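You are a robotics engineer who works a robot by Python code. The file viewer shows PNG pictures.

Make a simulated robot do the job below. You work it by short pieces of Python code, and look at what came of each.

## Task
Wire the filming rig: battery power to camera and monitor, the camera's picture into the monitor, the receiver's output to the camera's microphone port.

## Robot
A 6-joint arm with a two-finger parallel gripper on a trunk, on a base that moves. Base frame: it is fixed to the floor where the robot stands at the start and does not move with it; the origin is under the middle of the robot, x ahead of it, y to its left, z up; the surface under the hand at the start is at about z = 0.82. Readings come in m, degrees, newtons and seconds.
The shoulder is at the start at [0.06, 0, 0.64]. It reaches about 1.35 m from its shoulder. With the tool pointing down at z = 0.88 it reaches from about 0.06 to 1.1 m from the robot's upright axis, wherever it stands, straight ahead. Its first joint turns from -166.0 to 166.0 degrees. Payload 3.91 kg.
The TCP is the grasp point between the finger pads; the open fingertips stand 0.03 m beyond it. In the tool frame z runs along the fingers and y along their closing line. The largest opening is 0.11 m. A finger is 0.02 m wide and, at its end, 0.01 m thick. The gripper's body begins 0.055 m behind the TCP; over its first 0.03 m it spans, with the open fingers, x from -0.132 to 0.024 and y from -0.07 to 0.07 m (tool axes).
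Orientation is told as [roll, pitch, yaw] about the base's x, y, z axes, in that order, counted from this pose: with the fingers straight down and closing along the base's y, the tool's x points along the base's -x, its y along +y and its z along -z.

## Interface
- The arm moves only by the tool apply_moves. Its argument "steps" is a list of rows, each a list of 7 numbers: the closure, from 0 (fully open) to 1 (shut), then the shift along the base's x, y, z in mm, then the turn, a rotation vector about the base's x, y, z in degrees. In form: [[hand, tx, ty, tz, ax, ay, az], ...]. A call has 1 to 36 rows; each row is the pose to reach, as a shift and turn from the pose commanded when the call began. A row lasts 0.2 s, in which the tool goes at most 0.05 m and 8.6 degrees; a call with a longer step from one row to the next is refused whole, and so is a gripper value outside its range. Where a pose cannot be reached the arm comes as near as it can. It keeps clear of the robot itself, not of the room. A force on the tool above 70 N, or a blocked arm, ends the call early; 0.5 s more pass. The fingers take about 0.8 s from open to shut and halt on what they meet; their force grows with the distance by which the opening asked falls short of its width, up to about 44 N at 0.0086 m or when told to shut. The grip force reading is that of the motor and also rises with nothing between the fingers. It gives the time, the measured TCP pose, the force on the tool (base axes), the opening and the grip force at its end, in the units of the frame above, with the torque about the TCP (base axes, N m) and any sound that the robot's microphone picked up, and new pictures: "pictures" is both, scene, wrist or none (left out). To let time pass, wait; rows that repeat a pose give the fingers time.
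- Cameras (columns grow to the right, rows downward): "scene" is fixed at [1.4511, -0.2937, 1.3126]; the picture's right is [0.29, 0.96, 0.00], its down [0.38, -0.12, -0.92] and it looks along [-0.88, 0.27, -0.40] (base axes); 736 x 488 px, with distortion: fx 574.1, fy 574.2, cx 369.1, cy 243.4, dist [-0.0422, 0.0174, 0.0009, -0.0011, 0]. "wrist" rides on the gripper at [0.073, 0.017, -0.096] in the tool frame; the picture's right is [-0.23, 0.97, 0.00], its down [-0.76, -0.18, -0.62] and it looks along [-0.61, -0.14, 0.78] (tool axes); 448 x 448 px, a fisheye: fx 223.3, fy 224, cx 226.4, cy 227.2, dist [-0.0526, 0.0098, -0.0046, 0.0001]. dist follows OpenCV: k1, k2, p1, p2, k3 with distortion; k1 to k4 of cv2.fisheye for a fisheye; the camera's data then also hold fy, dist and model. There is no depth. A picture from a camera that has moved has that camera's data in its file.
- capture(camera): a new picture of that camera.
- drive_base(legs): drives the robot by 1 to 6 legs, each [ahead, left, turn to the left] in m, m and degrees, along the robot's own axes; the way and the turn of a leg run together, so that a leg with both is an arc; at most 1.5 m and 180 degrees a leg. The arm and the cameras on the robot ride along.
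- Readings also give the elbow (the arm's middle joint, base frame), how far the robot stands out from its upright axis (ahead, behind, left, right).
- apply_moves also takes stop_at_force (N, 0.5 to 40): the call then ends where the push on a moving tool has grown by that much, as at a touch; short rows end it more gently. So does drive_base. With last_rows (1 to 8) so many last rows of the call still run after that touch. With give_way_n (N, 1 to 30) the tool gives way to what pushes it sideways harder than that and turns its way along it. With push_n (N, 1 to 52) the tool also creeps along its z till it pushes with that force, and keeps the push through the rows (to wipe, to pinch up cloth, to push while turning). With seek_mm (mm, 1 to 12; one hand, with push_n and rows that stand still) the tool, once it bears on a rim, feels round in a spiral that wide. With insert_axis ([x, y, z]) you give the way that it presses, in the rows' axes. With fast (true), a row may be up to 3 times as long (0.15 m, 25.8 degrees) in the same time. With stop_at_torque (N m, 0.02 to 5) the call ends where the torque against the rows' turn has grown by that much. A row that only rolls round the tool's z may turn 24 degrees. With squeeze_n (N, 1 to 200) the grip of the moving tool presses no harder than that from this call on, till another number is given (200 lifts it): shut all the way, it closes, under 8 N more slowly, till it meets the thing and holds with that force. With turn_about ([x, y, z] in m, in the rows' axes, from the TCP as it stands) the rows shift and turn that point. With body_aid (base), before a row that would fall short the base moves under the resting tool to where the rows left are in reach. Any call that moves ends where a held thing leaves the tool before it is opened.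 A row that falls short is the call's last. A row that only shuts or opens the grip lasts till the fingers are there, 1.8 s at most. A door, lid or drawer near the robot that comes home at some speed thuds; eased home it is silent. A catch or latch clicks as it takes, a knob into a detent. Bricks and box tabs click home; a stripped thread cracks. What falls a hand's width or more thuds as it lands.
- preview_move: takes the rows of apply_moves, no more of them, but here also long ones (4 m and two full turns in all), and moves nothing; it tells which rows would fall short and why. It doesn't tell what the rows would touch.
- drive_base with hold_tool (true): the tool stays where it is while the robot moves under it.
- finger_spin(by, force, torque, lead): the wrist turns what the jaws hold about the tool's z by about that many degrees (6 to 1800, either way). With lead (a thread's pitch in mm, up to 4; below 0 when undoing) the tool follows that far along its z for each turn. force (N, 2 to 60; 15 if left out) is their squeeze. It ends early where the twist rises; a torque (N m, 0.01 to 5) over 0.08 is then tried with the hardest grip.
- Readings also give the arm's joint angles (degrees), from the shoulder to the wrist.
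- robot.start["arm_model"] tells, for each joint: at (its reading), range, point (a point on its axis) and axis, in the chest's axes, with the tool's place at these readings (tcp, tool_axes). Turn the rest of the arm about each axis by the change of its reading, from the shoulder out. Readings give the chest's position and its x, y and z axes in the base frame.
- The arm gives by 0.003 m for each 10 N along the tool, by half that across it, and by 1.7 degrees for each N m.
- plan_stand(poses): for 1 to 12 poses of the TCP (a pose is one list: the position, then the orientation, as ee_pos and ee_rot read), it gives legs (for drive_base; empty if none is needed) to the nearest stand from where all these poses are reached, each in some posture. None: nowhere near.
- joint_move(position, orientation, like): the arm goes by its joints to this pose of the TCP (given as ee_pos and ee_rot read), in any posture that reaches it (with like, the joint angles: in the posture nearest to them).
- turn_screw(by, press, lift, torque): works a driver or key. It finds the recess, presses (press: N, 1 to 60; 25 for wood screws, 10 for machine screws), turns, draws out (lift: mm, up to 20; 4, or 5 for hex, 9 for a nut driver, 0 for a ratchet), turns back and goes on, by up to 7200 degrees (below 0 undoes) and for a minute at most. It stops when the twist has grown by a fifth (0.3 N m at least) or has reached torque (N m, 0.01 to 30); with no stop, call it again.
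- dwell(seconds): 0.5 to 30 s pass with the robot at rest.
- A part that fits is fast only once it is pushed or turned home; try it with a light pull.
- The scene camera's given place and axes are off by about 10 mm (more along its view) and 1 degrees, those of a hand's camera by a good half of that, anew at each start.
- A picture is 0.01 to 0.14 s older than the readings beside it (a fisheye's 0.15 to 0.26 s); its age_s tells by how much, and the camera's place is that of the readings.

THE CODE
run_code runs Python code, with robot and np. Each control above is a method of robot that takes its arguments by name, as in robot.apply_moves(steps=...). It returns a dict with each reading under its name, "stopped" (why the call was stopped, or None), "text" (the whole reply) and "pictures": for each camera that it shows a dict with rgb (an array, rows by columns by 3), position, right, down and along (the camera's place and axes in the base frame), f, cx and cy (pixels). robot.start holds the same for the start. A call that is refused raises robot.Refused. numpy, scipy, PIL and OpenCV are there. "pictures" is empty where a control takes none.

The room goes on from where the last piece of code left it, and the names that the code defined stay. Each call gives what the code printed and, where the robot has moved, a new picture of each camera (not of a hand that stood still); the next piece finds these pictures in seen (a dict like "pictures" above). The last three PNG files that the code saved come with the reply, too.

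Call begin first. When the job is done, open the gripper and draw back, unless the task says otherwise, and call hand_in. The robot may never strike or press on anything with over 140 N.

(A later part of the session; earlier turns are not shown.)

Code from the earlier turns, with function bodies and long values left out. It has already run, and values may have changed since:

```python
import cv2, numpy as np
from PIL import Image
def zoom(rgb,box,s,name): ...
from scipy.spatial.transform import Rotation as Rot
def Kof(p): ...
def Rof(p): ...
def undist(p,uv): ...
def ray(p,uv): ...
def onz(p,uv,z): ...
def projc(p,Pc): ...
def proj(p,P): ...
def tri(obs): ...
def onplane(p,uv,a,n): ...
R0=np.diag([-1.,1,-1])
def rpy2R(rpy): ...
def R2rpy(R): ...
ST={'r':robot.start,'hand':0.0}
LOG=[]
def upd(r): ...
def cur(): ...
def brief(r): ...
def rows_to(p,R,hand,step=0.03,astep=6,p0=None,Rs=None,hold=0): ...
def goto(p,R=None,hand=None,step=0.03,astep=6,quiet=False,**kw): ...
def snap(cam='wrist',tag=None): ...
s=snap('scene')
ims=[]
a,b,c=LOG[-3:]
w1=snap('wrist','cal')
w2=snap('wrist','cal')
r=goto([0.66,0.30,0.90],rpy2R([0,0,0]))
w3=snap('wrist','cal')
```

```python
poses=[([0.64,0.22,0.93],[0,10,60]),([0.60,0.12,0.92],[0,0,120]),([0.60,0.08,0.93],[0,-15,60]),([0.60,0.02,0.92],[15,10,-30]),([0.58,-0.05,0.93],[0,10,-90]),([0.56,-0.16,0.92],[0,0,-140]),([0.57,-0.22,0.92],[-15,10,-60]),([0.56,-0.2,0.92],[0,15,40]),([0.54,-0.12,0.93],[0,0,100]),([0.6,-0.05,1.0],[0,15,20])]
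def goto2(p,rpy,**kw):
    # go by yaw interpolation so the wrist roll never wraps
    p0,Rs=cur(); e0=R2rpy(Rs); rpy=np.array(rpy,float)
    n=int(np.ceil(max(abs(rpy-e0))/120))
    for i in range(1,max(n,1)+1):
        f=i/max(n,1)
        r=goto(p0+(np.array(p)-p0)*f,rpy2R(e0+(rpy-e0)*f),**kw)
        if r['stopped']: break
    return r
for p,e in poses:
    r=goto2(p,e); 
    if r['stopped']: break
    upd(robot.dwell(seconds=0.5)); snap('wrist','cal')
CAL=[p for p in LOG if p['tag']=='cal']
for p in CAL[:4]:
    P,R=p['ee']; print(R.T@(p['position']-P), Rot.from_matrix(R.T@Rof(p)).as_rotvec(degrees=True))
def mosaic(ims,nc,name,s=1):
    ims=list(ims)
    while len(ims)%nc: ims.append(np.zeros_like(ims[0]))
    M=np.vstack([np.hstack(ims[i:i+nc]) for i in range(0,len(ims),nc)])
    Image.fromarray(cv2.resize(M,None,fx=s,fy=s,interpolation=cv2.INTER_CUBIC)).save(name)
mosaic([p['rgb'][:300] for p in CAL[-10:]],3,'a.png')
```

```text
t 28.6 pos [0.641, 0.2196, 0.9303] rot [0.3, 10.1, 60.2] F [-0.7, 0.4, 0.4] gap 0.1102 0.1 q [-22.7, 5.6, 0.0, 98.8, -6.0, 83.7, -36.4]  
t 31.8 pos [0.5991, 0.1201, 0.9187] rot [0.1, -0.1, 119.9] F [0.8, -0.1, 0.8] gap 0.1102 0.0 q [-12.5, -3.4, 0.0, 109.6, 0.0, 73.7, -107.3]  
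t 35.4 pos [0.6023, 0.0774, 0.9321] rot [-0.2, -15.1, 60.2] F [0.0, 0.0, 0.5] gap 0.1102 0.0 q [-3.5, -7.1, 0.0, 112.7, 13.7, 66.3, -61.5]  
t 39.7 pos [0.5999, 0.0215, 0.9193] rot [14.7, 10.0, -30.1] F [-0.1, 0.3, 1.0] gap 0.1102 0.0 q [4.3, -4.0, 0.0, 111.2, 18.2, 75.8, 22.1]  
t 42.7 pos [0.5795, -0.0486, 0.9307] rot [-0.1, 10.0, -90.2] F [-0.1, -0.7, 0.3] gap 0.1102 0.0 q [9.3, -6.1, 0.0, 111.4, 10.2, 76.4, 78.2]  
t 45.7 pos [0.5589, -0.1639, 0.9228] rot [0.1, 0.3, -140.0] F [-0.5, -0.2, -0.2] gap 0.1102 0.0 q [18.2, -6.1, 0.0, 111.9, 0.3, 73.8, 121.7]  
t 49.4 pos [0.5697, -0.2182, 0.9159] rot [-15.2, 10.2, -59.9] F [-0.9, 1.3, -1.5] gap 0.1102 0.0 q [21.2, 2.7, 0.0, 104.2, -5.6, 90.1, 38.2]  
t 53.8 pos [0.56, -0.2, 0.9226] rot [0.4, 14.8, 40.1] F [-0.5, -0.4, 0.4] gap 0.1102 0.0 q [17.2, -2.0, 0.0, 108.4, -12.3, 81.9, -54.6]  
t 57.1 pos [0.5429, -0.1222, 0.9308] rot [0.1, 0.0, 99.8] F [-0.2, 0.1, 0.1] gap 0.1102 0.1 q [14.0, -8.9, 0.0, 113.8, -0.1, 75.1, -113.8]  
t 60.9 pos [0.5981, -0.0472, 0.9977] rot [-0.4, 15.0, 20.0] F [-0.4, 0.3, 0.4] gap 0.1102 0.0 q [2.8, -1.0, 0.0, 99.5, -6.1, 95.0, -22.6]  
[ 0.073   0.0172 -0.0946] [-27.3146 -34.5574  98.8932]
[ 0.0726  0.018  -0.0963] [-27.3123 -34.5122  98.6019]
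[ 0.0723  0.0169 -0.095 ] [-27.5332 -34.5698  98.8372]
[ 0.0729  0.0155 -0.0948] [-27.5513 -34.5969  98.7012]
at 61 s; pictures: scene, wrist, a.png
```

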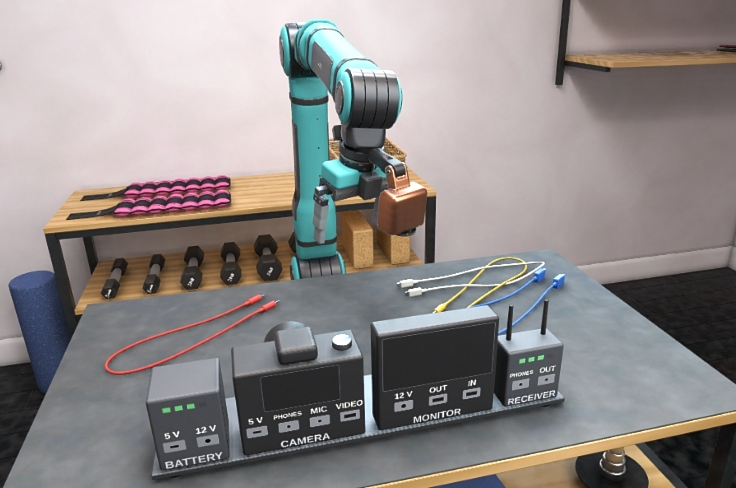

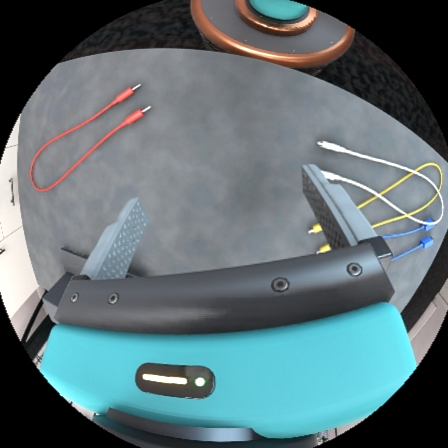

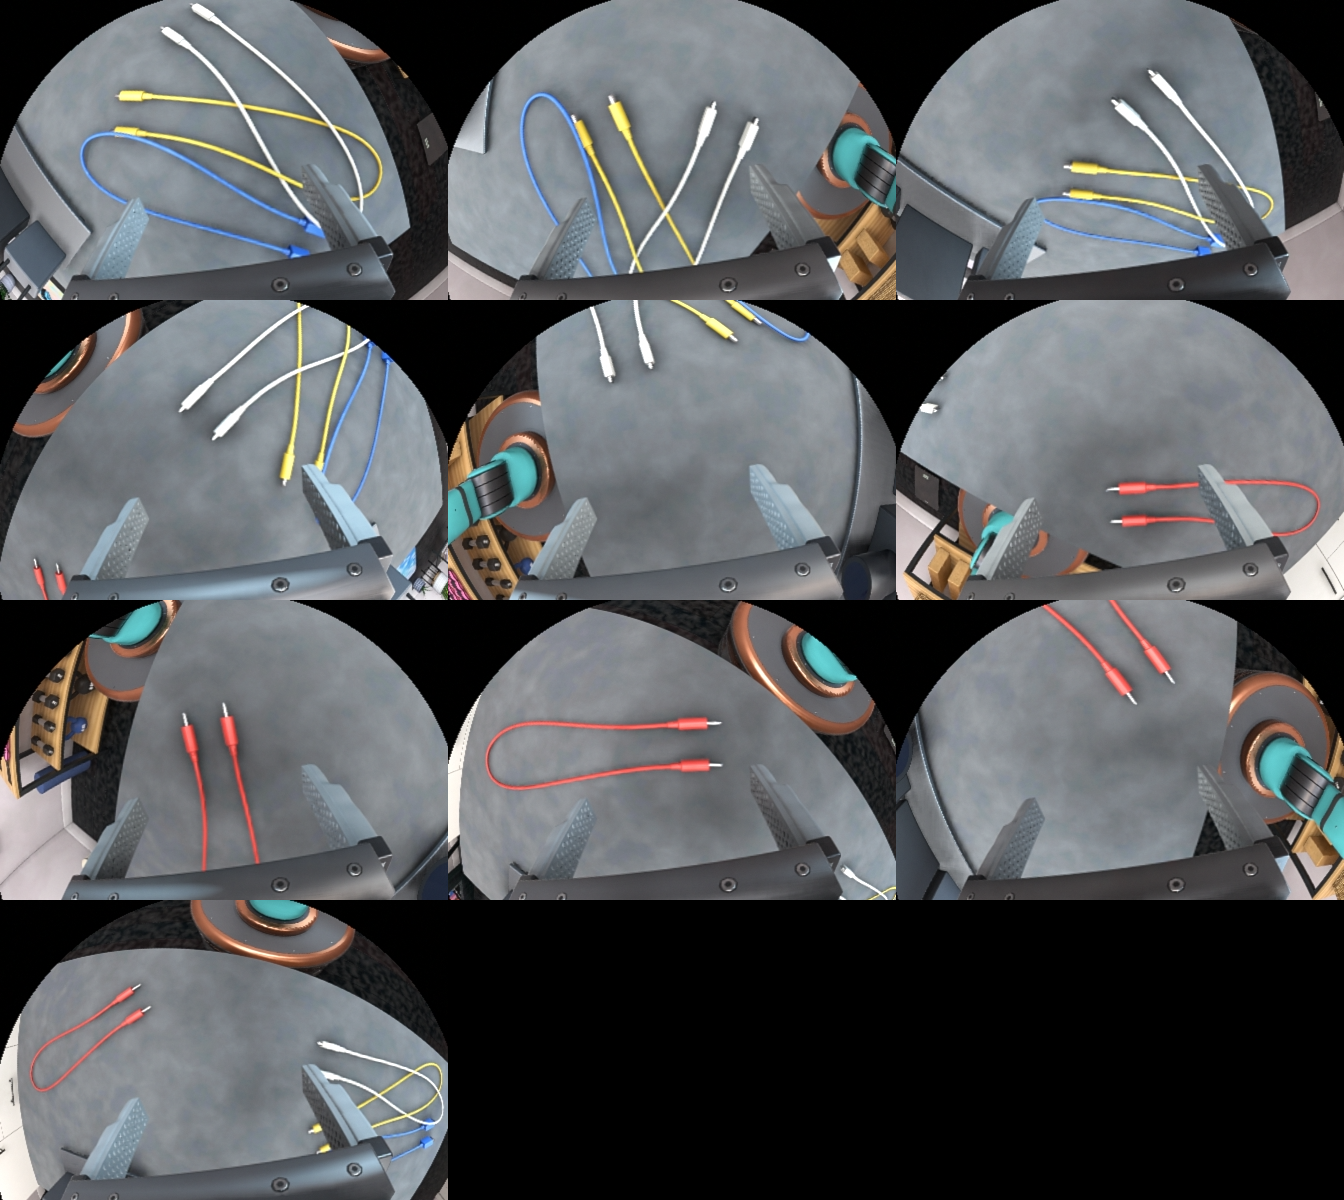

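```python
# mask of the usable part of the wrist picture (fingers open)
MASK=np.zeros((448,448),np.uint8);cv2.circle(MASK,(226,227),222,255,-1)
cv2.fillPoly(MASK,[np.array([(0,330),(45,310),(66,270),(78,266),(100,225),(130,192),(144,192),(155,218),(137,263),(230,255),(320,244),(296,195),(296,158),(322,158),(350,180),(372,230),(398,238),(404,300),(448,330),(448,448),(0,448)])],0)
def ortho(p,x0,x1,y0,y1,res,z,mask=None):
    xs=np.arange(x0,x1,res);ys=np.arange(y0,y1,res)
    X,Y=np.meshgrid(xs,ys,indexing='ij')
    P=np.c_[X.ravel(),Y.ravel(),np.full(X.size,z)]
    uv=proj(p,P).astype(np.float32).reshape(len(xs),len(ys),2)
    im=cv2.remap(p['rgb'],uv[...,0],uv[...,1],cv2.INTER_CUBIC)
    if mask is None: return im
    m=cv2.remap(mask,uv[...,0],uv[...,1],cv2.INTER_NEAREST)>0
    dist=np.linalg.norm(P-p['position'],axis=1).reshape(X.shape)
    m&=((p['position'][2]-z)/dist>0.55)
    return im,m
def hp(im,m):
    f=im.astype(np.float32); sat=f.max(2)-f.min(2); g=np.log(f.mean(2)+1)
    bad=((sat>35)|(f.mean(2)>200)|(f.mean(2)<60)).astype(np.uint8)
    m=m&~(cv2.dilate(bad,np.ones((13,13),np.uint8))>0)
    w=m.astype(np.float32)
    def gb(s): return cv2.GaussianBlur(g*w,(0,0),s)/(cv2.GaussianBlur(w,(0,0),s)+1e-6)
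    return (gb(1.2)-gb(6))*w,m
ims=[]
for p in [CAL[i] for i in (6,9,10,11)]:
    im,m=ortho(p,0.45,0.8,-0.15,0.3,0.001,0.82,MASK);h,m=hp(im,m)
    ims.append(np.clip(128+h*3000,0,255).astype(np.uint8))
mosaic(ims,2,'a.png',1.4)
T=np.array([np.r_[p['ee'][1].T@(p['position']-p['ee'][0]), Rot.from_matrix(p['ee'][1].T@Rof(p)).as_rotvec(degrees=True)] for p in CAL]);print(T.mean(0),T.std(0))
```

```text
[  0.0727   0.017   -0.0957 -27.4158 -34.5321  98.7626] [0.0009 0.0007 0.0009 0.1138 0.0791 0.0842]
at 61 s; pictures: a.png
```

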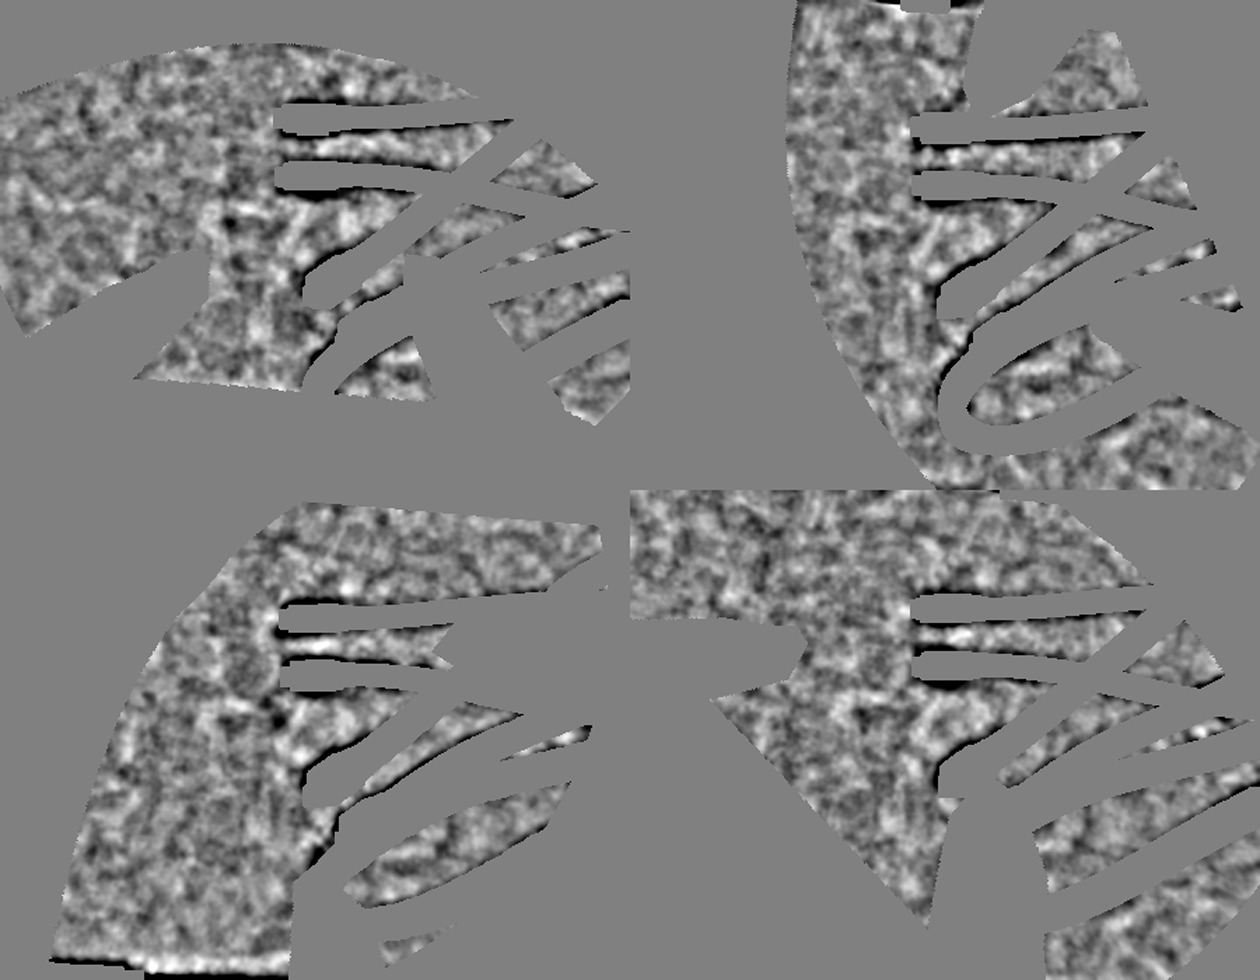

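```python
from scipy.optimize import least_squares
Tn=np.array([0.0727,0.017,-0.0957]);Rn=Rot.from_rotvec(T.mean(0)[3:],degrees=True).as_matrix()
def withpose(p,pos,R):
    q=dict(p);q['position']=pos;q['right'],q['down'],q['along']=R.T;return q
def corr(p,x,use='cam'):
    if use=='cam': pos,R=np.array(p['position']),Rof(p)
    else: pos,R=p['ee'][0]+p['ee'][1]@Tn,p['ee'][1]@Rn
    return withpose(p,pos+R@x[:3],R@Rot.from_rotvec(x[3:6]).as_matrix())
def subpix(r,iy,ix):
    dy=0.5*(r[iy-1,ix]-r[iy+1,ix])/(r[iy-1,ix]-2*r[iy,ix]+r[iy+1,ix]);dx=0.5*(r[iy,ix-1]-r[iy,ix+1])/(r[iy,ix-1]-2*r[iy,ix]+r[iy,ix+1]);return iy+dy,ix+dx
def matches(views,x,z,S=8):
    x0,x1,y0,y1,res=0.45,0.80,-0.5,0.42,0.001
    cs=[corr(p,x) for p in views];H=[]
    for q in cs:
        im,m=ortho(q,x0,x1,y0,y1,res,z,MASK);h,m=hp(im,m)
        f=im.astype(np.float32);bad=((f.max(2)-f.min(2)>35)|(f.mean(2)>200)).astype(np.uint8)
        m&=~(cv2.dilate(bad,np.ones((21,21),np.uint8))>0)
        H.append((h,m))
    out=[];w=20
    for i in range(len(views)):
        for j in range(i+1,len(views)):
            A=[];B=[]
            for a in range(w+S,350-w-S,20):
                for b in range(w+S,920-w-S,20):
                    if not(H[i][1][a-w:a+w+1,b-w:b+w+1].all() and H[j][1][a-w:a+w+1,b-w:b+w+1].all()): continue
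                    r=cv2.matchTemplate(H[j][0][a-w-S:a+w+S+1,b-w-S:b+w+S+1],H[i][0][a-w:a+w+1,b-w:b+w+1],cv2.TM_CCOEFF_NORMED)
                    iy,ix=np.unravel_index(r.argmax(),r.shape)
                    if r.max()<0.65 or min(iy,ix)==0 or max(iy,ix)==2*S: continue
                    fy,fx=subpix(r,iy,ix)
                    A.append([x0+a*res,y0+b*res,z]);B.append([x0+(a+fy-S)*res,y0+(b+fx-S)*res,z])
            if len(A)>=3: out.append((i,j,undist(cs[i],proj(cs[i],np.array(A))),undist(cs[j],proj(cs[j],np.array(B)))))
    return out
def resid(x,M,views,use):
    cs=[corr(p,x,use) for p in views];Rs=[Rof(q) for q in cs];o=[]
    for i,j,a,b in M:
        da=a@Rs[i].T;db=b@Rs[j].T
        A=cs[i]['position']+da*((x[6]-cs[i]['position'][2])/da[:,2])[:,None];B=cs[j]['position']+db*((x[6]-cs[j]['position'][2])/db[:,2])[:,None]
        o.append(((A-B)[:,:2]*1000).ravel())
    return np.concatenate(o)
views=CAL[4:]
x=np.r_[np.zeros(6),0.82]
for it in range(2):
    M=matches(views,x,x[6]);print(len(M),sum(len(m[2]) for m in M))
    for use in ('ee','cam'):
        s=least_squares(resid,x,args=(M,views,use),loss='soft_l1',f_scale=0.5,x_scale=0.001)
        print(use,s.x[:3]*1000,np.degrees(s.x[3:6]),s.x[6],'med',np.median(abs(s.fun)),'rms',s.fun.std())
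    x=s.x
XC=x.copy()
```

```text
48 1290
ee [5.3921 0.9972 1.3803] [-0.3386 -0.0584 -0.7211] 0.8165293698967421 med 0.683154005103756 rms 1.1030883763717085
cam [ 4.9639 -1.8104  3.0084] [-0.5847  0.143  -0.8483] 0.8141397480100465 med 0.8547451848222518 rms 1.3904560920983755
68 1966
ee [6.1987 0.4404 1.9613] [-0.3722 -0.1596 -0.7286] 0.8151596441809665 med 0.8057152202990102 rms 1.522768374061901
cam [ 5.3669 -1.5507  3.647 ] [-0.4754  0.0783 -0.8388] 0.8132766632136712 med 0.9026872229891958 rms 1.8373444324771704
at 61 s; pictures: none, as the robot has not moved
```

```python
def avgpose(p):
    pos1,R1=np.array(p['position']),Rof(p);pos2,R2=p['ee'][0]+p['ee'][1]@Tn,p['ee'][1]@Rn
    return (pos1+pos2)/2,Rot.from_matrix([R1,R2]).mean().as_matrix()
def cams_all(x,views):
    cs=[]
    for k,p in enumerate(views):
        pos,R=avgpose(p);e=x[9+6*k:15+6*k]
        R=Rot.from_rotvec(e[3:]).as_matrix()@R
        cs.append((pos+e[:3]+R@x[:3],R@Rot.from_rotvec(x[3:6]).as_matrix()))
    return cs
def resid2(x,M,views):
    cs=cams_all(x,views);o=[]
    n=np.array([-x[7],-x[8],1]);P0=np.array([0.6,0,x[6]])
    for i,j,a,b in M:
        da=a@cs[i][1].T;db=b@cs[j][1].T
        A=cs[i][0]+da*(((P0-cs[i][0])@n)/(da@n))[:,None];B=cs[j][0]+db*(((P0-cs[j][0])@n)/(db@n))[:,None]
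        o.append(((A-B)[:,:2]*1000).ravel())
    o=np.concatenate(o)/0.5; o=np.sign(o)*np.sqrt(2*np.log1p(o**2/2))*0.5
    E=x[9:].reshape(-1,6)
    return np.r_[o,(E[:,:3]/0.0006).ravel(),(E[:,3:]/np.radians(0.12)).ravel(),x[7:9]/0.002]
x=np.r_[XC,0,0,np.zeros(6*len(views))]
s=least_squares(resid2,x,args=(M,views),x_scale=0.001);x=s.x
print(x[:3]*1000,np.degrees(x[3:6]),x[6:9],'med',np.median(abs(s.fun)))
cov=np.linalg.inv(s.jac.T@s.jac);sd=np.sqrt(np.diag(cov));print('sd',sd[:3]*1000,np.degrees(sd[3:6]),sd[6])
for k,p in enumerate(views):
    e=x[9+6*k:15+6*k];pos,R=avgpose(p)
    print(k,np.round(e[:3]*1000,1),np.round(np.degrees(e[3:]),2),'cam-avg',np.round((p['position']-pos)*1000,1),np.round(Rot.from_matrix(Rof(p)@R.T).as_rotvec(degrees=True),2))
XB=x.copy()
```

```text
[6.0205 2.4605 0.6069] [-0.0834 -0.0597 -0.9664] [0.8174 0.0009 0.    ] med 0.14801640254875986
sd [0.2239 0.7218 0.9884] [0.0577 0.0659 0.0778] 0.0012886881211525607
0 [ 0.3 -0.5  1. ] [-0.11 -0.15 -0.18] cam-avg [-0.4  0.6  0.1] [-0.01 -0.02 -0.04]
1 [0.4 1.4 4.2] [ 0.03 -0.12 -0.79] cam-avg [ 0.1  0.5 -0.9] [ 0.02  0.06 -0.  ]
2 [ 0.2  0.4 -0.4] [-0.05  0.04  0.14] cam-avg [-0.7  0.   0. ] [-0.02  0.07 -0.01]
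3 [-0.  0. -0.] [ 0. -0.  0.] cam-avg [-0.2 -0.3  0.1] [ 0.1  -0.04  0.  ]
4 [-0.  -0.  -0.3] [0.03 0.04 0.01] cam-avg [-0.   0.  -0.4] [ 0.01 -0.07  0.01]
5 [ 0.7 -0.1 -0.4] [ 0.01 -0.1   0.05] cam-avg [-0.1 -0.  -0.1] [ 0.01 -0.05 -0.  ]
6 [-0.3 -0.4 -0.1] [-0.05  0.02  0.12] cam-avg [-0.2 -0.   0.3] [ 0.04 -0.04  0.09]
7 [-0.5 -0.  -0.2] [ 0.13 -0.01  0.06] cam-avg [-0.4  0.   0.3] [0.01 0.02 0.01]
8 [-0.2 -0.2 -0.4] [0.02 0.03 0.11] cam-avg [-0.4 -0.3 -0.3] [ 0.02 -0.02  0.03]
9 [ 0.2  0.  -1. ] [ 0.06 -0.04  0.07] cam-avg [ 0.6  0.2 -0.1] [0.03 0.01 0.02]
10 [-0.4 -0.1 -0.7] [0.   0.05 0.03] cam-avg [ 0.4 -0.2  1. ] [-0.09 -0.06  0.04]
11 [ 0.6 -0.3 -0.8] [0.08 0.07 0.13] cam-avg [ 0.1 -0.3 -0. ] [-0.02  0.03 -0.06]
12 [-0.3  0.2 -0.8] [ 0.04 -0.01  0.15] cam-avg [-0.7  1.3  0.1] [-0.09 -0.02 -0.03]
13 [-0.6 -0.4 -0.2] [0.03 0.03 0.06] cam-avg [0.4 0.1 0.4] [ 0.02  0.01 -0.01]
at 61 s; pictures: none, as the robot has not moved
```

```python
views=CAL[8:]
M=matches(views,XB[:6],XB[6])
x=np.r_[XB[:9],np.zeros(6*len(views))]
s=least_squares(resid2,x,args=(M,views),x_scale=0.001);x=s.x
print(x[:3]*1000,np.degrees(x[3:6]),x[6:9],'med',np.median(abs(s.fun)))
cov=np.linalg.inv(s.jac.T@s.jac);sd=np.sqrt(np.diag(cov));print('sd',sd[:3]*1000,np.degrees(sd[3:6]),sd[6])
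print(x[9:].reshape(-1,6).std(0)*[1000,1000,1000,57.3,57.3,57.3])
XB=x.copy()
HE={'t':Tn+Rn@x[:3],'R':Rn@Rot.from_rotvec(x[3:6]).as_matrix()};print(HE)
def toolcam(p): return withpose(p,HE['t'],HE['R'])
def view(p,box,s,name=None,pts=None,lines=None,grid=10,gamma=1.0):
    x0,y0,x1,y1=[int(v) for v in box];x0=max(x0,0);y0=max(y0,0)
    src=np.ascontiguousarray(p['rgb'][y0:y1,x0:x1])
    if gamma!=1: src=(255*(src/255.)**gamma).astype(np.uint8)
    im=cv2.resize(src,None,fx=s,fy=s,interpolation=cv2.INTER_CUBIC)
    f=lambda uv:(int(round(((uv[0]-x0+0.5)*s-0.5)*16)),int(round(((uv[1]-y0+0.5)*s-0.5)*16)))
    if grid:
        for u in range((x0//grid+1)*grid,x1,grid):
            X=f((u,0))[0]//16;cv2.line(im,(X,0),(X,8),(255,255,0),1);cv2.putText(im,str(u),(X-13,21),0,0.4,(255,255,0),1)
        for v in range((y0//grid+1)*grid,y1,grid):
            Y=f((0,v))[1]//16;cv2.line(im,(0,Y),(8,Y),(255,255,0),1);cv2.putText(im,str(v),(10,Y+4),0,0.4,(255,255,0),1)
    if pts is not None:
        for uv in np.atleast_2d(pts):
            if np.all(np.abs(uv)<2000): cv2.circle(im,f(uv),3*16,(255,0,255),1,cv2.LINE_AA,4)
    if lines is not None:
        for L in lines:
            for a,b in zip(L[:-1],L[1:]): cv2.line(im,f(a),f(b),(0,255,0),1,cv2.LINE_AA,4)
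    if name: Image.fromarray(im).save(name)
    return im
def fingerlines(gap,zt=0.03):
    L=[]
    for sgn in(1,-1):
        y=sgn*gap/2
        c=np.array([[0.01,y,-0.04],[0.01,y,zt],[-0.01,y,zt],[-0.01,y,-0.04]])
        L.append(np.vstack([np.linspace(c[i],c[i+1],8) for i in range(3)]))
    return L
avg=dict(CAL[-1]);avg['rgb']=np.mean([p['rgb'] for p in CAL[8:]],0).astype(np.uint8)
tc=toolcam(avg);L=[proj(tc,l) for l in fingerlines(0.1102)]
mosaic([view(avg,(90,180,170,280),8,lines=L),view(avg,(285,150,365,250),8,lines=L)],2,'a.png')
```

```text
[5.7984 2.6388 0.1845] [-0.0505 -0.0162 -1.0409] [ 0.8185 -0.0005 -0.0013] med 0.13052043811688052
sd [0.2601 0.826  1.1608] [0.074  0.0766 0.0932] 0.0015407465461694336
[0.3213 0.2338 0.2034 0.0336 0.0295 0.0286]
{'t': array([ 0.0693,  0.0222, -0.0972]), 'R': array([[-0.2137, -0.765 , -0.6076],
       [ 0.9768, -0.1601, -0.142 ],
       [ 0.0113, -0.6238,  0.7815]])}
at 61 s; pictures: a.png
```

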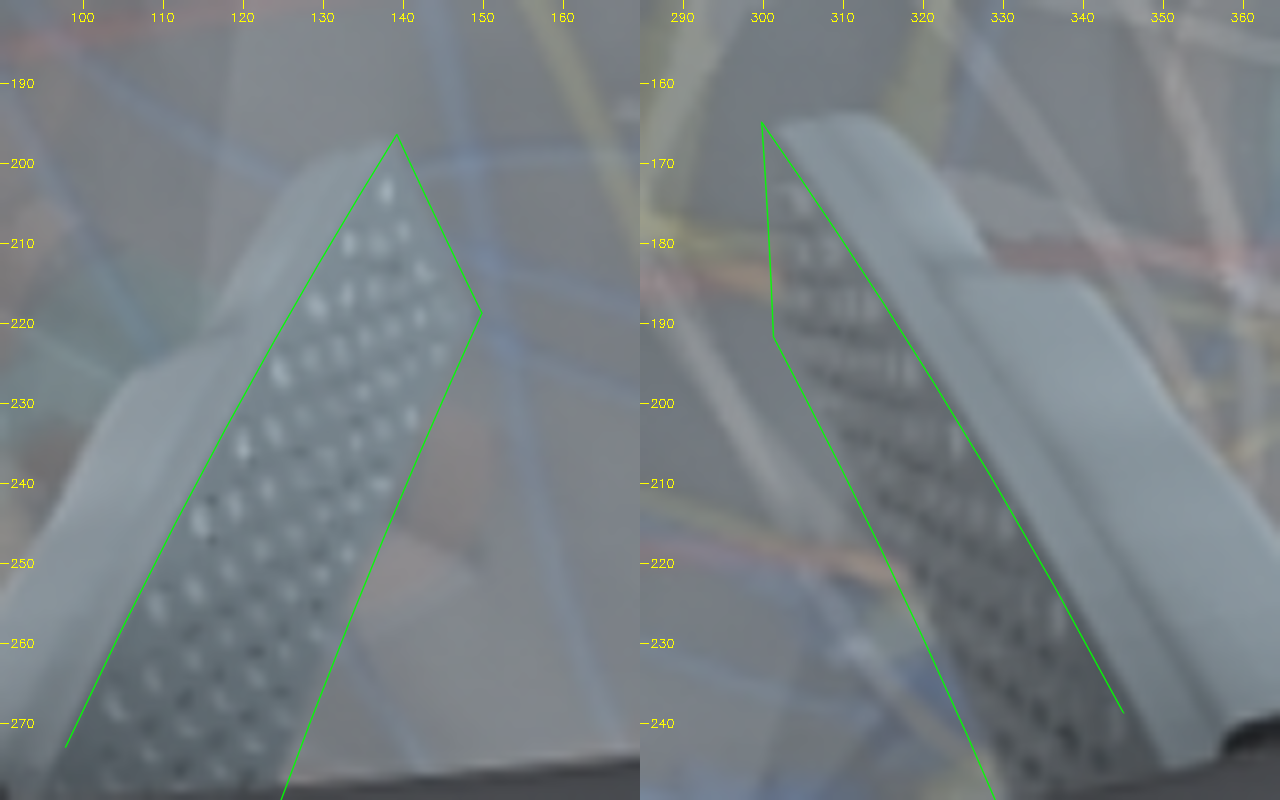

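```python
def fix(p):
    pos,R=avgpose(p); Rt=R@Rn.T; Pt=pos-Rt@Tn
    q=withpose(p,Pt+Rt@HE['t'],Rt@HE['R']); q['tcp']=(Pt,Rt); return q
cs=[withpose(p,*c) for p,c in zip(views,cams_all(XB,views))]+[fix(CAL[7]),fix(CAL[6])]
def cmask(rgb,c):
    f=rgb.astype(np.float32);r,g,b=f[...,0],f[...,1],f[...,2]
    if c=='w': s=(f.min(2)-165)/60
    if c=='y': s=(np.minimum(r,g)-b-15)/60
    if c=='b': s=(b-r-35)/60
    if c=='r': s=(r-np.maximum(g,b)-15)/70
    return np.clip(s,0,1)
def sweep(cs,c,x0,x1,y0,y1,zs,res=0.001,masks=None):
    xs=np.arange(x0,x1,res);ys=np.arange(y0,y1,res);X,Y=np.meshgrid(xs,ys,indexing='ij')
    V=[]
    ms=[cv2.GaussianBlur(cmask(q['rgb'],c),(0,0),0.8) for q in cs]
    for z in zs:
        P=np.c_[X.ravel(),Y.ravel(),np.full(X.size,z)];num=0;den=0
        for k,(q,m) in enumerate(zip(cs,ms)):
            uv=proj(q,P).astype(np.float32).reshape(*X.shape,2)
            w=(cv2.remap(MASK if masks is None else masks[k],uv[...,0],uv[...,1],cv2.INTER_NEAREST)>0)/np.linalg.norm(P-q['position'],axis=1).reshape(X.shape)**2*0.04
            num=num+w*cv2.remap(m,uv[...,0],uv[...,1],cv2.INTER_LINEAR);den=den+w
        V.append(num/(den+0.3))
    V=np.array(V);return xs,ys,V.max(0),zs[V.argmax(0)]
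import matplotlib
print(matplotlib.__version__)
```

```text
Traceback (most recent call last):
  File "code11", line 25, in <module>
    import matplotlib
ModuleNotFoundError: No module named 'matplotlib'
at 61 s; pictures: none, as the robot has not moved
```

```python
zs=np.arange(0.816,0.856,0.001)
out=np.zeros((330,400,3),np.uint8)
for c in 'byw':
    xs,ys,V,Z=sweep(cs,c,0.45,0.7799,0.02,0.4199,zs)
    col=cv2.applyColorMap(np.clip((Z-0.816)/0.03*255,0,255).astype(np.uint8),cv2.COLORMAP_JET)[...,::-1]
    m=V>0.5;out[m]=col[m]
    print(c,[(round(ys[j],3),[ (round(xs[i],3),round(Z[i,j],3)) for i in range(1,329) if V[i,j]>0.5 and V[i,j]==V[max(i-6,0):i+7,j].max()]) for j in range(40,400,25)])
Image.fromarray(cv2.resize(out,None,fx=3,fy=3,interpolation=cv2.INTER_NEAREST)).save('a.png')
```

```text
b [(np.float64(0.06), []), (np.float64(0.085), [(np.float64(0.7), np.float64(0.855)), (np.float64(0.716), np.float64(0.833)), (np.float64(0.746), np.float64(0.826))]), (np.float64(0.11), [(np.float64(0.691), np.float64(0.834)), (np.float64(0.751), np.float64(0.835))]), (np.float64(0.135), [(np.float64(0.678), np.float64(0.83)), (np.float64(0.761), np.float64(0.82))]), (np.float64(0.16), [(np.float64(0.668), np.float64(0.827)), (np.float64(0.752), np.float64(0.822))]), (np.float64(0.185), [(np.float64(0.661), np.float64(0.823)), (np.float64(0.739), np.float64(0.823))]), (np.float64(0.21), [(np.float64(0.654), np.float64(0.822)), (np.float64(0.727), np.float64(0.822))]), (np.float64(0.235), [(np.float64(0.648), np.float64(0.821)), (np.float64(0.711), np.float64(0.822))]), (np.float64(0.26), [(np.float64(0.639), np.float64(0.824)), (np.float64(0.694), np.float64(0.824))]), (np.float64(0.285), [(np.float64(0.628), np.float64(0.828)), (np.float64(0.677), np.float64(0.827))]),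 (np.float64(0.31), [(np.float64(0.611), np.float64(0.839)), (np.float64(0.66), np.float64(0.83))]), (np.float64(0.335), [(np.float64(0.604), np.float64(0.836)), (np.float64(0.633), np.float64(0.849)), (np.float64(0.642), np.float64(0.825))]), (np.float64(0.36), [(np.float64(0.639), np.float64(0.828))]), (np.float64(0.385), []), (np.float64(0.41), [])]
y [(np.float64(0.06), []), (np.float64(0.085), [(np.float64(0.656), np.float64(0.825))]), (np.float64(0.11), [(np.float64(0.64), np.float64(0.825)), (np.float64(0.685), np.float64(0.83))]), (np.float64(0.135), [(np.float64(0.622), np.float64(0.824)), (np.float64(0.671), np.float64(0.825))]), (np.float64(0.16), [(np.float64(0.602), np.float64(0.822)), (np.float64(0.654), np.float64(0.824))]), (np.float64(0.185), [(np.float64(0.581), np.float64(0.822)), (np.float64(0.638), np.float64(0.824))]), (np.float64(0.21), [(np.float64(0.56), np.float64(0.822)), (np.float64(0.624), np.float64(0.825))]), (np.float64(0.235), [(np.float64(0.538), np.float64(0.822)), (np.float64(0.612), np.float64(0.827))]), (np.float64(0.26), [(np.float64(0.517), np.float64(0.821)), (np.float64(0.6), np.float64(0.827))]), (np.float64(0.285), [(np.float64(0.501), np.float64(0.821)), (np.float64(0.509), np.float64(0.85)), (np.float64(0.587), np.float64(0.825))]), (np.float64(0.31), [(np.float64(0.494), np.float64(0.821)), (np.float64(0.516), np.float64(0.856)), (np.float64(0.571), np.float64(0.824))]), (np.float64(0.335), [(np.float64(0.497), np.float64(0.816)), (np.float64(0.518), np.float64(0.831)), (np.float64(0.527), np.float64(0.832)), (np.float64(0.544), np.float64(0.822))]), (np.float64(0.36), []), (np.float64(0.385), []), (np.float64(0.41), [])]
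w [(np.float64(0.06), [(np.float64(0.54), np.float64(0.829)), (np.float64(0.58), np.float64(0.828))]), (np.float64(0.085), [(np.float64(0.539), np.float64(0.83)), (np.float64(0.579), np.float64(0.834))]), (np.float64(0.11), [(np.float64(0.539), np.float64(0.826)), (np.float64(0.579), np.float64(0.825))]), (np.float64(0.135), [(np.float64(0.537), np.float64(0.822)), (np.float64(0.58), np.float64(0.824))]), (np.float64(0.16), [(np.float64(0.535), np.float64(0.823)), (np.float64(0.583), np.float64(0.826))]), (np.float64(0.185), [(np.float64(0.532), np.float64(0.821)), (np.float64(0.588), np.float64(0.824))]), (np.float64(0.21), [(np.float64(0.53), np.float64(0.823)), (np.float64(0.594), np.float64(0.821))]), (np.float64(0.235), [(np.float64(0.528), np.float64(0.825)), (np.float64(0.599), np.float64(0.821))]), (np.float64(0.26), [(np.float64(0.526), np.float64(0.823)), (np.float64(0.599), np.float64(0.846))]), (np.float64(0.285), [(np.float64(0.527), np.float64(0.824)), (np.float64(0.605), np.float64(0.824))]), (np.float64(0.31), [(np.float64(0.531), np.float64(0.827)), (np.float64(0.602), np.float64(0.837))]), (np.float64(0.335), [(np.float64(0.54), np.float64(0.83)), (np.float64(0.593), np.float64(0.844))]), (np.float64(0.36), [(np.float64(0.564), np.float64(0.816)), (np.float64(0.63), np.float64(0.841))]), (np.float64(0.385), []), (np.float64(0.41), [])]
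at 61 s; pictures: a.png
```

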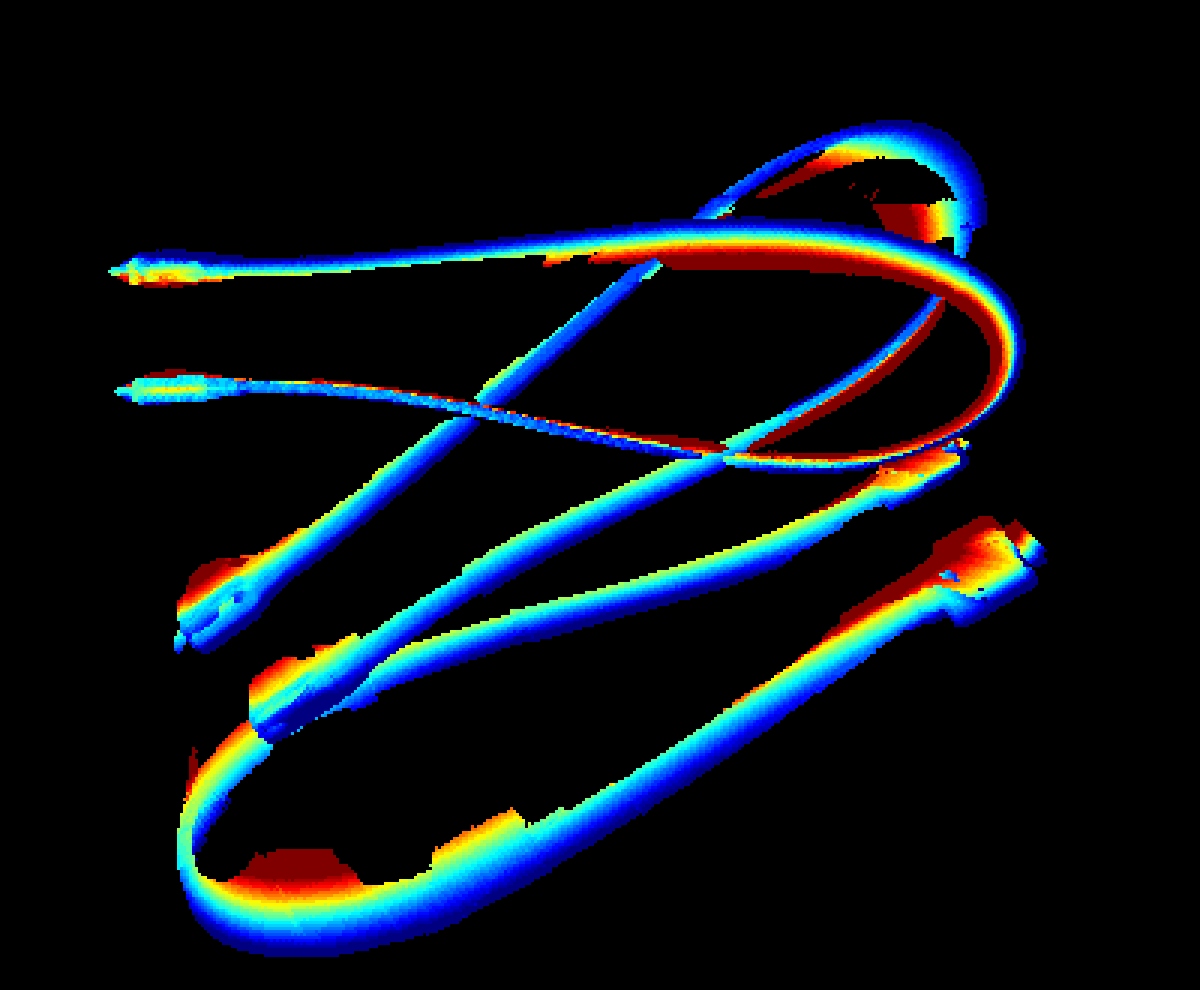

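```python
AM=robot.start['arm_model'];JI=[0,1,3,4,5,6]
def fk(q,chest=None):
    if chest is None: chest=(np.array(ST['r']['chest position']),np.array(ST['r']['chest axes']).T)
    R=np.eye(3);t=np.zeros(3);pts={}
    for j in JI:
        a=np.array(AM['axis'][j]);a=a/np.linalg.norm(a);c=np.array(AM['point'][j])
        pts[j]=R@c+t
        Rj=Rot.from_rotvec(a*np.radians(q[j]-AM['at'][j])).as_matrix()
        t=R@(c-Rj@c)+t;R=R@Rj
    cp,cR=chest
    return cp+cR@(R@np.array(AM['tcp'])+t),cR@R@np.array(AM['tool_axes']).T,{j:cp+cR@v for j,v in pts.items()}
def ik(p,R,q0=None,chest=None):
    q0=np.array(ST['r']['joint angles'] if q0 is None else q0,float)
    def f(x):
        q=q0.copy();q[JI]=x;P,Rr,_=fk(q,chest)
        return np.r_[(P-p)*1000,Rot.from_matrix(Rr@R.T).as_rotvec()*300]
    s=least_squares(f,q0[JI]);q=q0.copy();q[JI]=s.x;return q,np.linalg.norm(s.fun)
P,R,pts=fk(ST['r']['joint angles']);print(P,R2rpy(R),ST['r']['ee_pos'],ST['r']['ee_rot'],pts[3],ST['r']['elbow'])
for bx,by in[(0.09,-0.13),(0.09,0)]:
  ch=(np.array([bx+0.0608,by,0.6384]),np.eye(3))
  for p in([0.99,-0.356,0.886],[0.99,0.1,0.886],[0.94,-0.1,0.886],[1.04,-0.1,0.886]):
    print(bx,by,p,ik(np.array(p),rpy2R([0,15,0]),[0,30,0,60,0,100,0],ch))
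r=goto2([0.80,-0.15,1.15],[0,10,0]);upd(robot.dwell(seconds=0.6));w=fix(snap('wrist','rig'))
im=ortho(w,0.35,1.1,-0.65,0.55,0.001,0.818)
for X in np.arange(0.4,1.1,0.1): cv2.line(im,(0,int(round((X-0.35)*1000))),(1200,int(round((X-0.35)*1000))),(255,255,0),1);cv2.putText(im,'%.1f'%X,(0,int((X-0.35)*1000)),0,0.5,(255,255,0))
for Y in np.arange(-0.6,0.55,0.1): cv2.line(im,(int(round((Y+0.65)*1000)),0),(int(round((Y+0.65)*1000)),750),(255,255,0),1);cv2.putText(im,'%.1f'%Y,(int((Y+0.65)*1000),12),0,0.5,(255,255,0))
Image.fromarray(im).save('a.png')
```

```text
[ 0.5939 -0.0472  1.0013] [-0.4207 14.8276 20.0368] [0.5981, -0.0473, 0.9974] [-0.4, 15.0, 20.1] [ 0.0953 -0.001   1.2348] [0.0963, -0.0038, 1.235]
0.09 -0.13 [0.99, -0.356, 0.886] (array([ 14.189 ,  34.5656,   0.    ,  62.2821,  -3.6899,  97.84  , -14.2188]), np.float64(2.7381695269670573e-13))
0.09 -0.13 [0.99, 0.1, 0.886] (array([-14.3892,  34.6685,   0.    ,  62.0994,   3.7769,  97.9013,  14.43  ]), np.float64(2.373432106772916e-13))
0.09 -0.13 [0.94, -0.1, 0.886] (array([-2.0106, 25.9438,  0.    , 76.217 ,  0.544 , 92.9729,  1.9693]), np.float64(1.3077309346859033e-11))
0.09 -0.13 [1.04, -0.1, 0.886] (array([ -1.7977,  37.3469,   0.    ,  57.5558,   0.4953, 100.2326,   1.8238]), np.float64(1.5981609531331415e-12))
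0.09 0 [0.99, -0.356, 0.886] (array([ 21.7055,  39.7263,   0.    ,  53.4137,  -5.632 , 100.9256, -22.0888]), np.float64(1.71460077062034e-11))
0.09 0 [0.99, 0.1, 0.886] (array([-6.353 , 31.9145,  0.    , 66.6842,  1.6855, 96.4517,  6.324 ]), np.float64(1.415596019884124e-11))
0.09 0 [0.94, -0.1, 0.886] (array([ 6.7698, 26.5075,  0.    , 75.342 , -1.7502, 93.1925, -6.634 ]), np.float64(1.7827264941479144e-10))
0.09 0 [1.04, -0.1, 0.886] (array([  6.0594,  37.9766,   0.    ,  56.4714,  -1.5904, 100.6114,  -6.143 ]), np.float64(6.978579922156757e-11))
t 64.4 pos [0.8, -0.1497, 1.1518] rot [0.4, 10.1, 0.1] F [0.0, -0.2, 0.2] gap 0.1102 0.1 q [11.0, 22.3, 0.0, 52.6, -1.6, 114.8, -11.6]
at 65 s; pictures: scene, wrist, a.png
```

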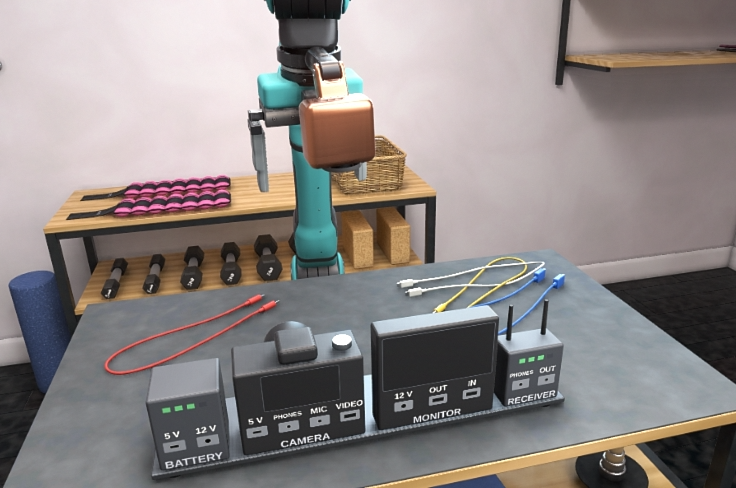

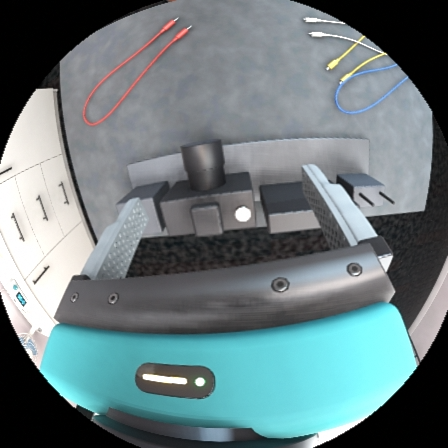

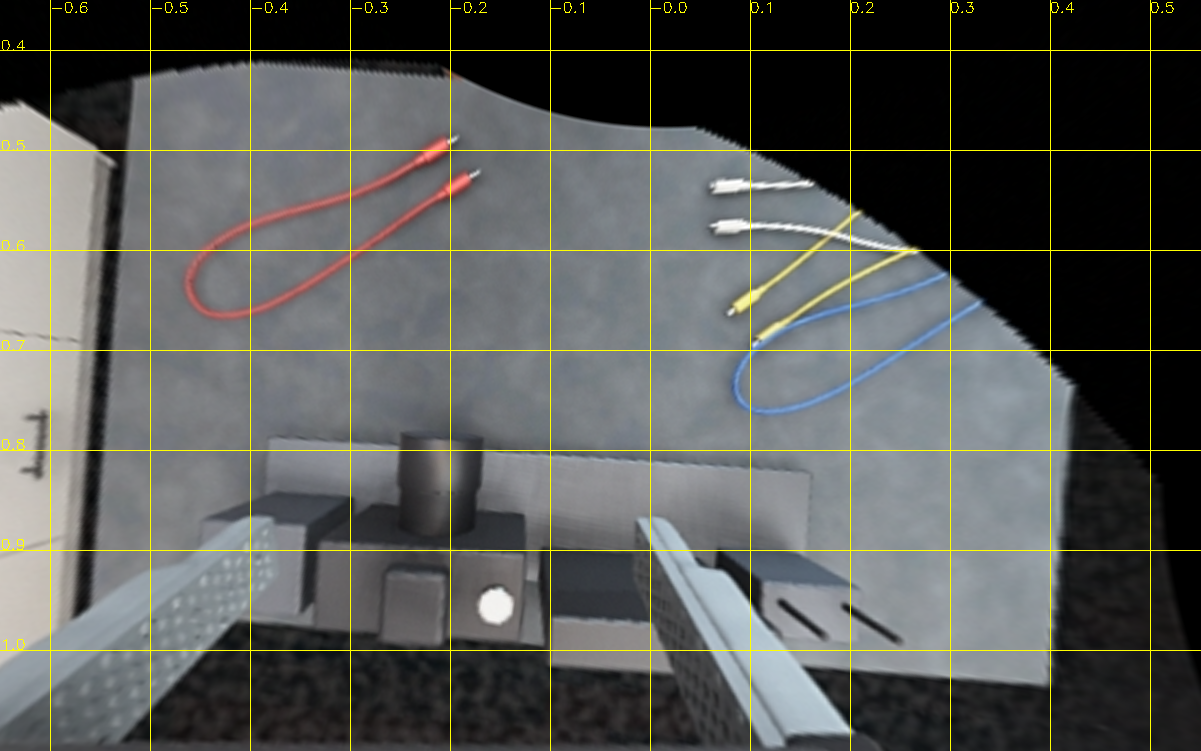

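```python
r=goto2([0.65,-0.05,1.10],[0,0,0])
r=upd(robot.drive_base(legs=[[0.0,-0.11,0],[0,0,-3.8],[0.08,0,0]]));print(r['text'])
upd(robot.dwell(seconds=0.6));w=fix(snap('wrist','rig'))
def gridortho(w,x0=0.35,x1=1.1,y0=-0.65,y1=0.55,z=0.818,res=0.001,g=0.1,name='a.png'):
    im=ortho(w,x0,x1,y0,y1,res,z)
    for X in np.arange(np.ceil(x0/g)*g,x1,g):
        k=int(round((X-x0)/res));cv2.line(im,(0,k),(12,k),(255,255,0),1);cv2.putText(im,'%.3f'%X,(14,k+4),0,0.4,(255,255,0))
        for Y in np.arange(np.ceil(y0/g)*g,y1,g): cv2.drawMarker(im,(int(round((Y-y0)/res)),k),(255,0,255),cv2.MARKER_CROSS,5,1)
    for Y in np.arange(np.ceil(y0/g)*g,y1,g):
        k=int(round((Y-y0)/res));cv2.line(im,(k,0),(k,12),(255,255,0),1);cv2.putText(im,'%.3f'%Y,(k-18,24),0,0.4,(255,255,0))
    if name: Image.fromarray(im).save(name)
    return im
gridortho(w);
```

```text
t 67.7 pos [0.6501, -0.0505, 1.0995] rot [0.0, -0.1, 0.0] F [1.4, -0.1, 0.0] gap 0.1102 0.0 q [4.9, -0.2, 0.0, 87.4, 0.0, 92.6, -4.9]  
clock: 70.3
ee_pos: [0.722, -0.2056, 1.0991]
ee_rot: [0.0, -0.1, -3.9]
force: [1.0, -0.7, -0.2]
wrist_torque: [0.02, 0.01, 0.03]
finger_gap: 0.1102
finger_force: 0.1
joint angles: [4.9, -0.3, 0.0, 87.4, 0.0, 92.7, -5.0]
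elbow: [0.181, -0.1219, 1.2312]
robot x, y, heading: [0.0759, -0.1133, -4.0]
stands out: [0.785, 0.305, 0.305, 0.305]
chest position: [0.1383, -0.1169, 0.6403]
chest axes: [[0.9978, -0.0664, -0.0032], [0.0664, 0.9978, 0.0002], [0.0031, -0.0004, 1.0]]
at 71 s; pictures: scene, wrist, a.png
```

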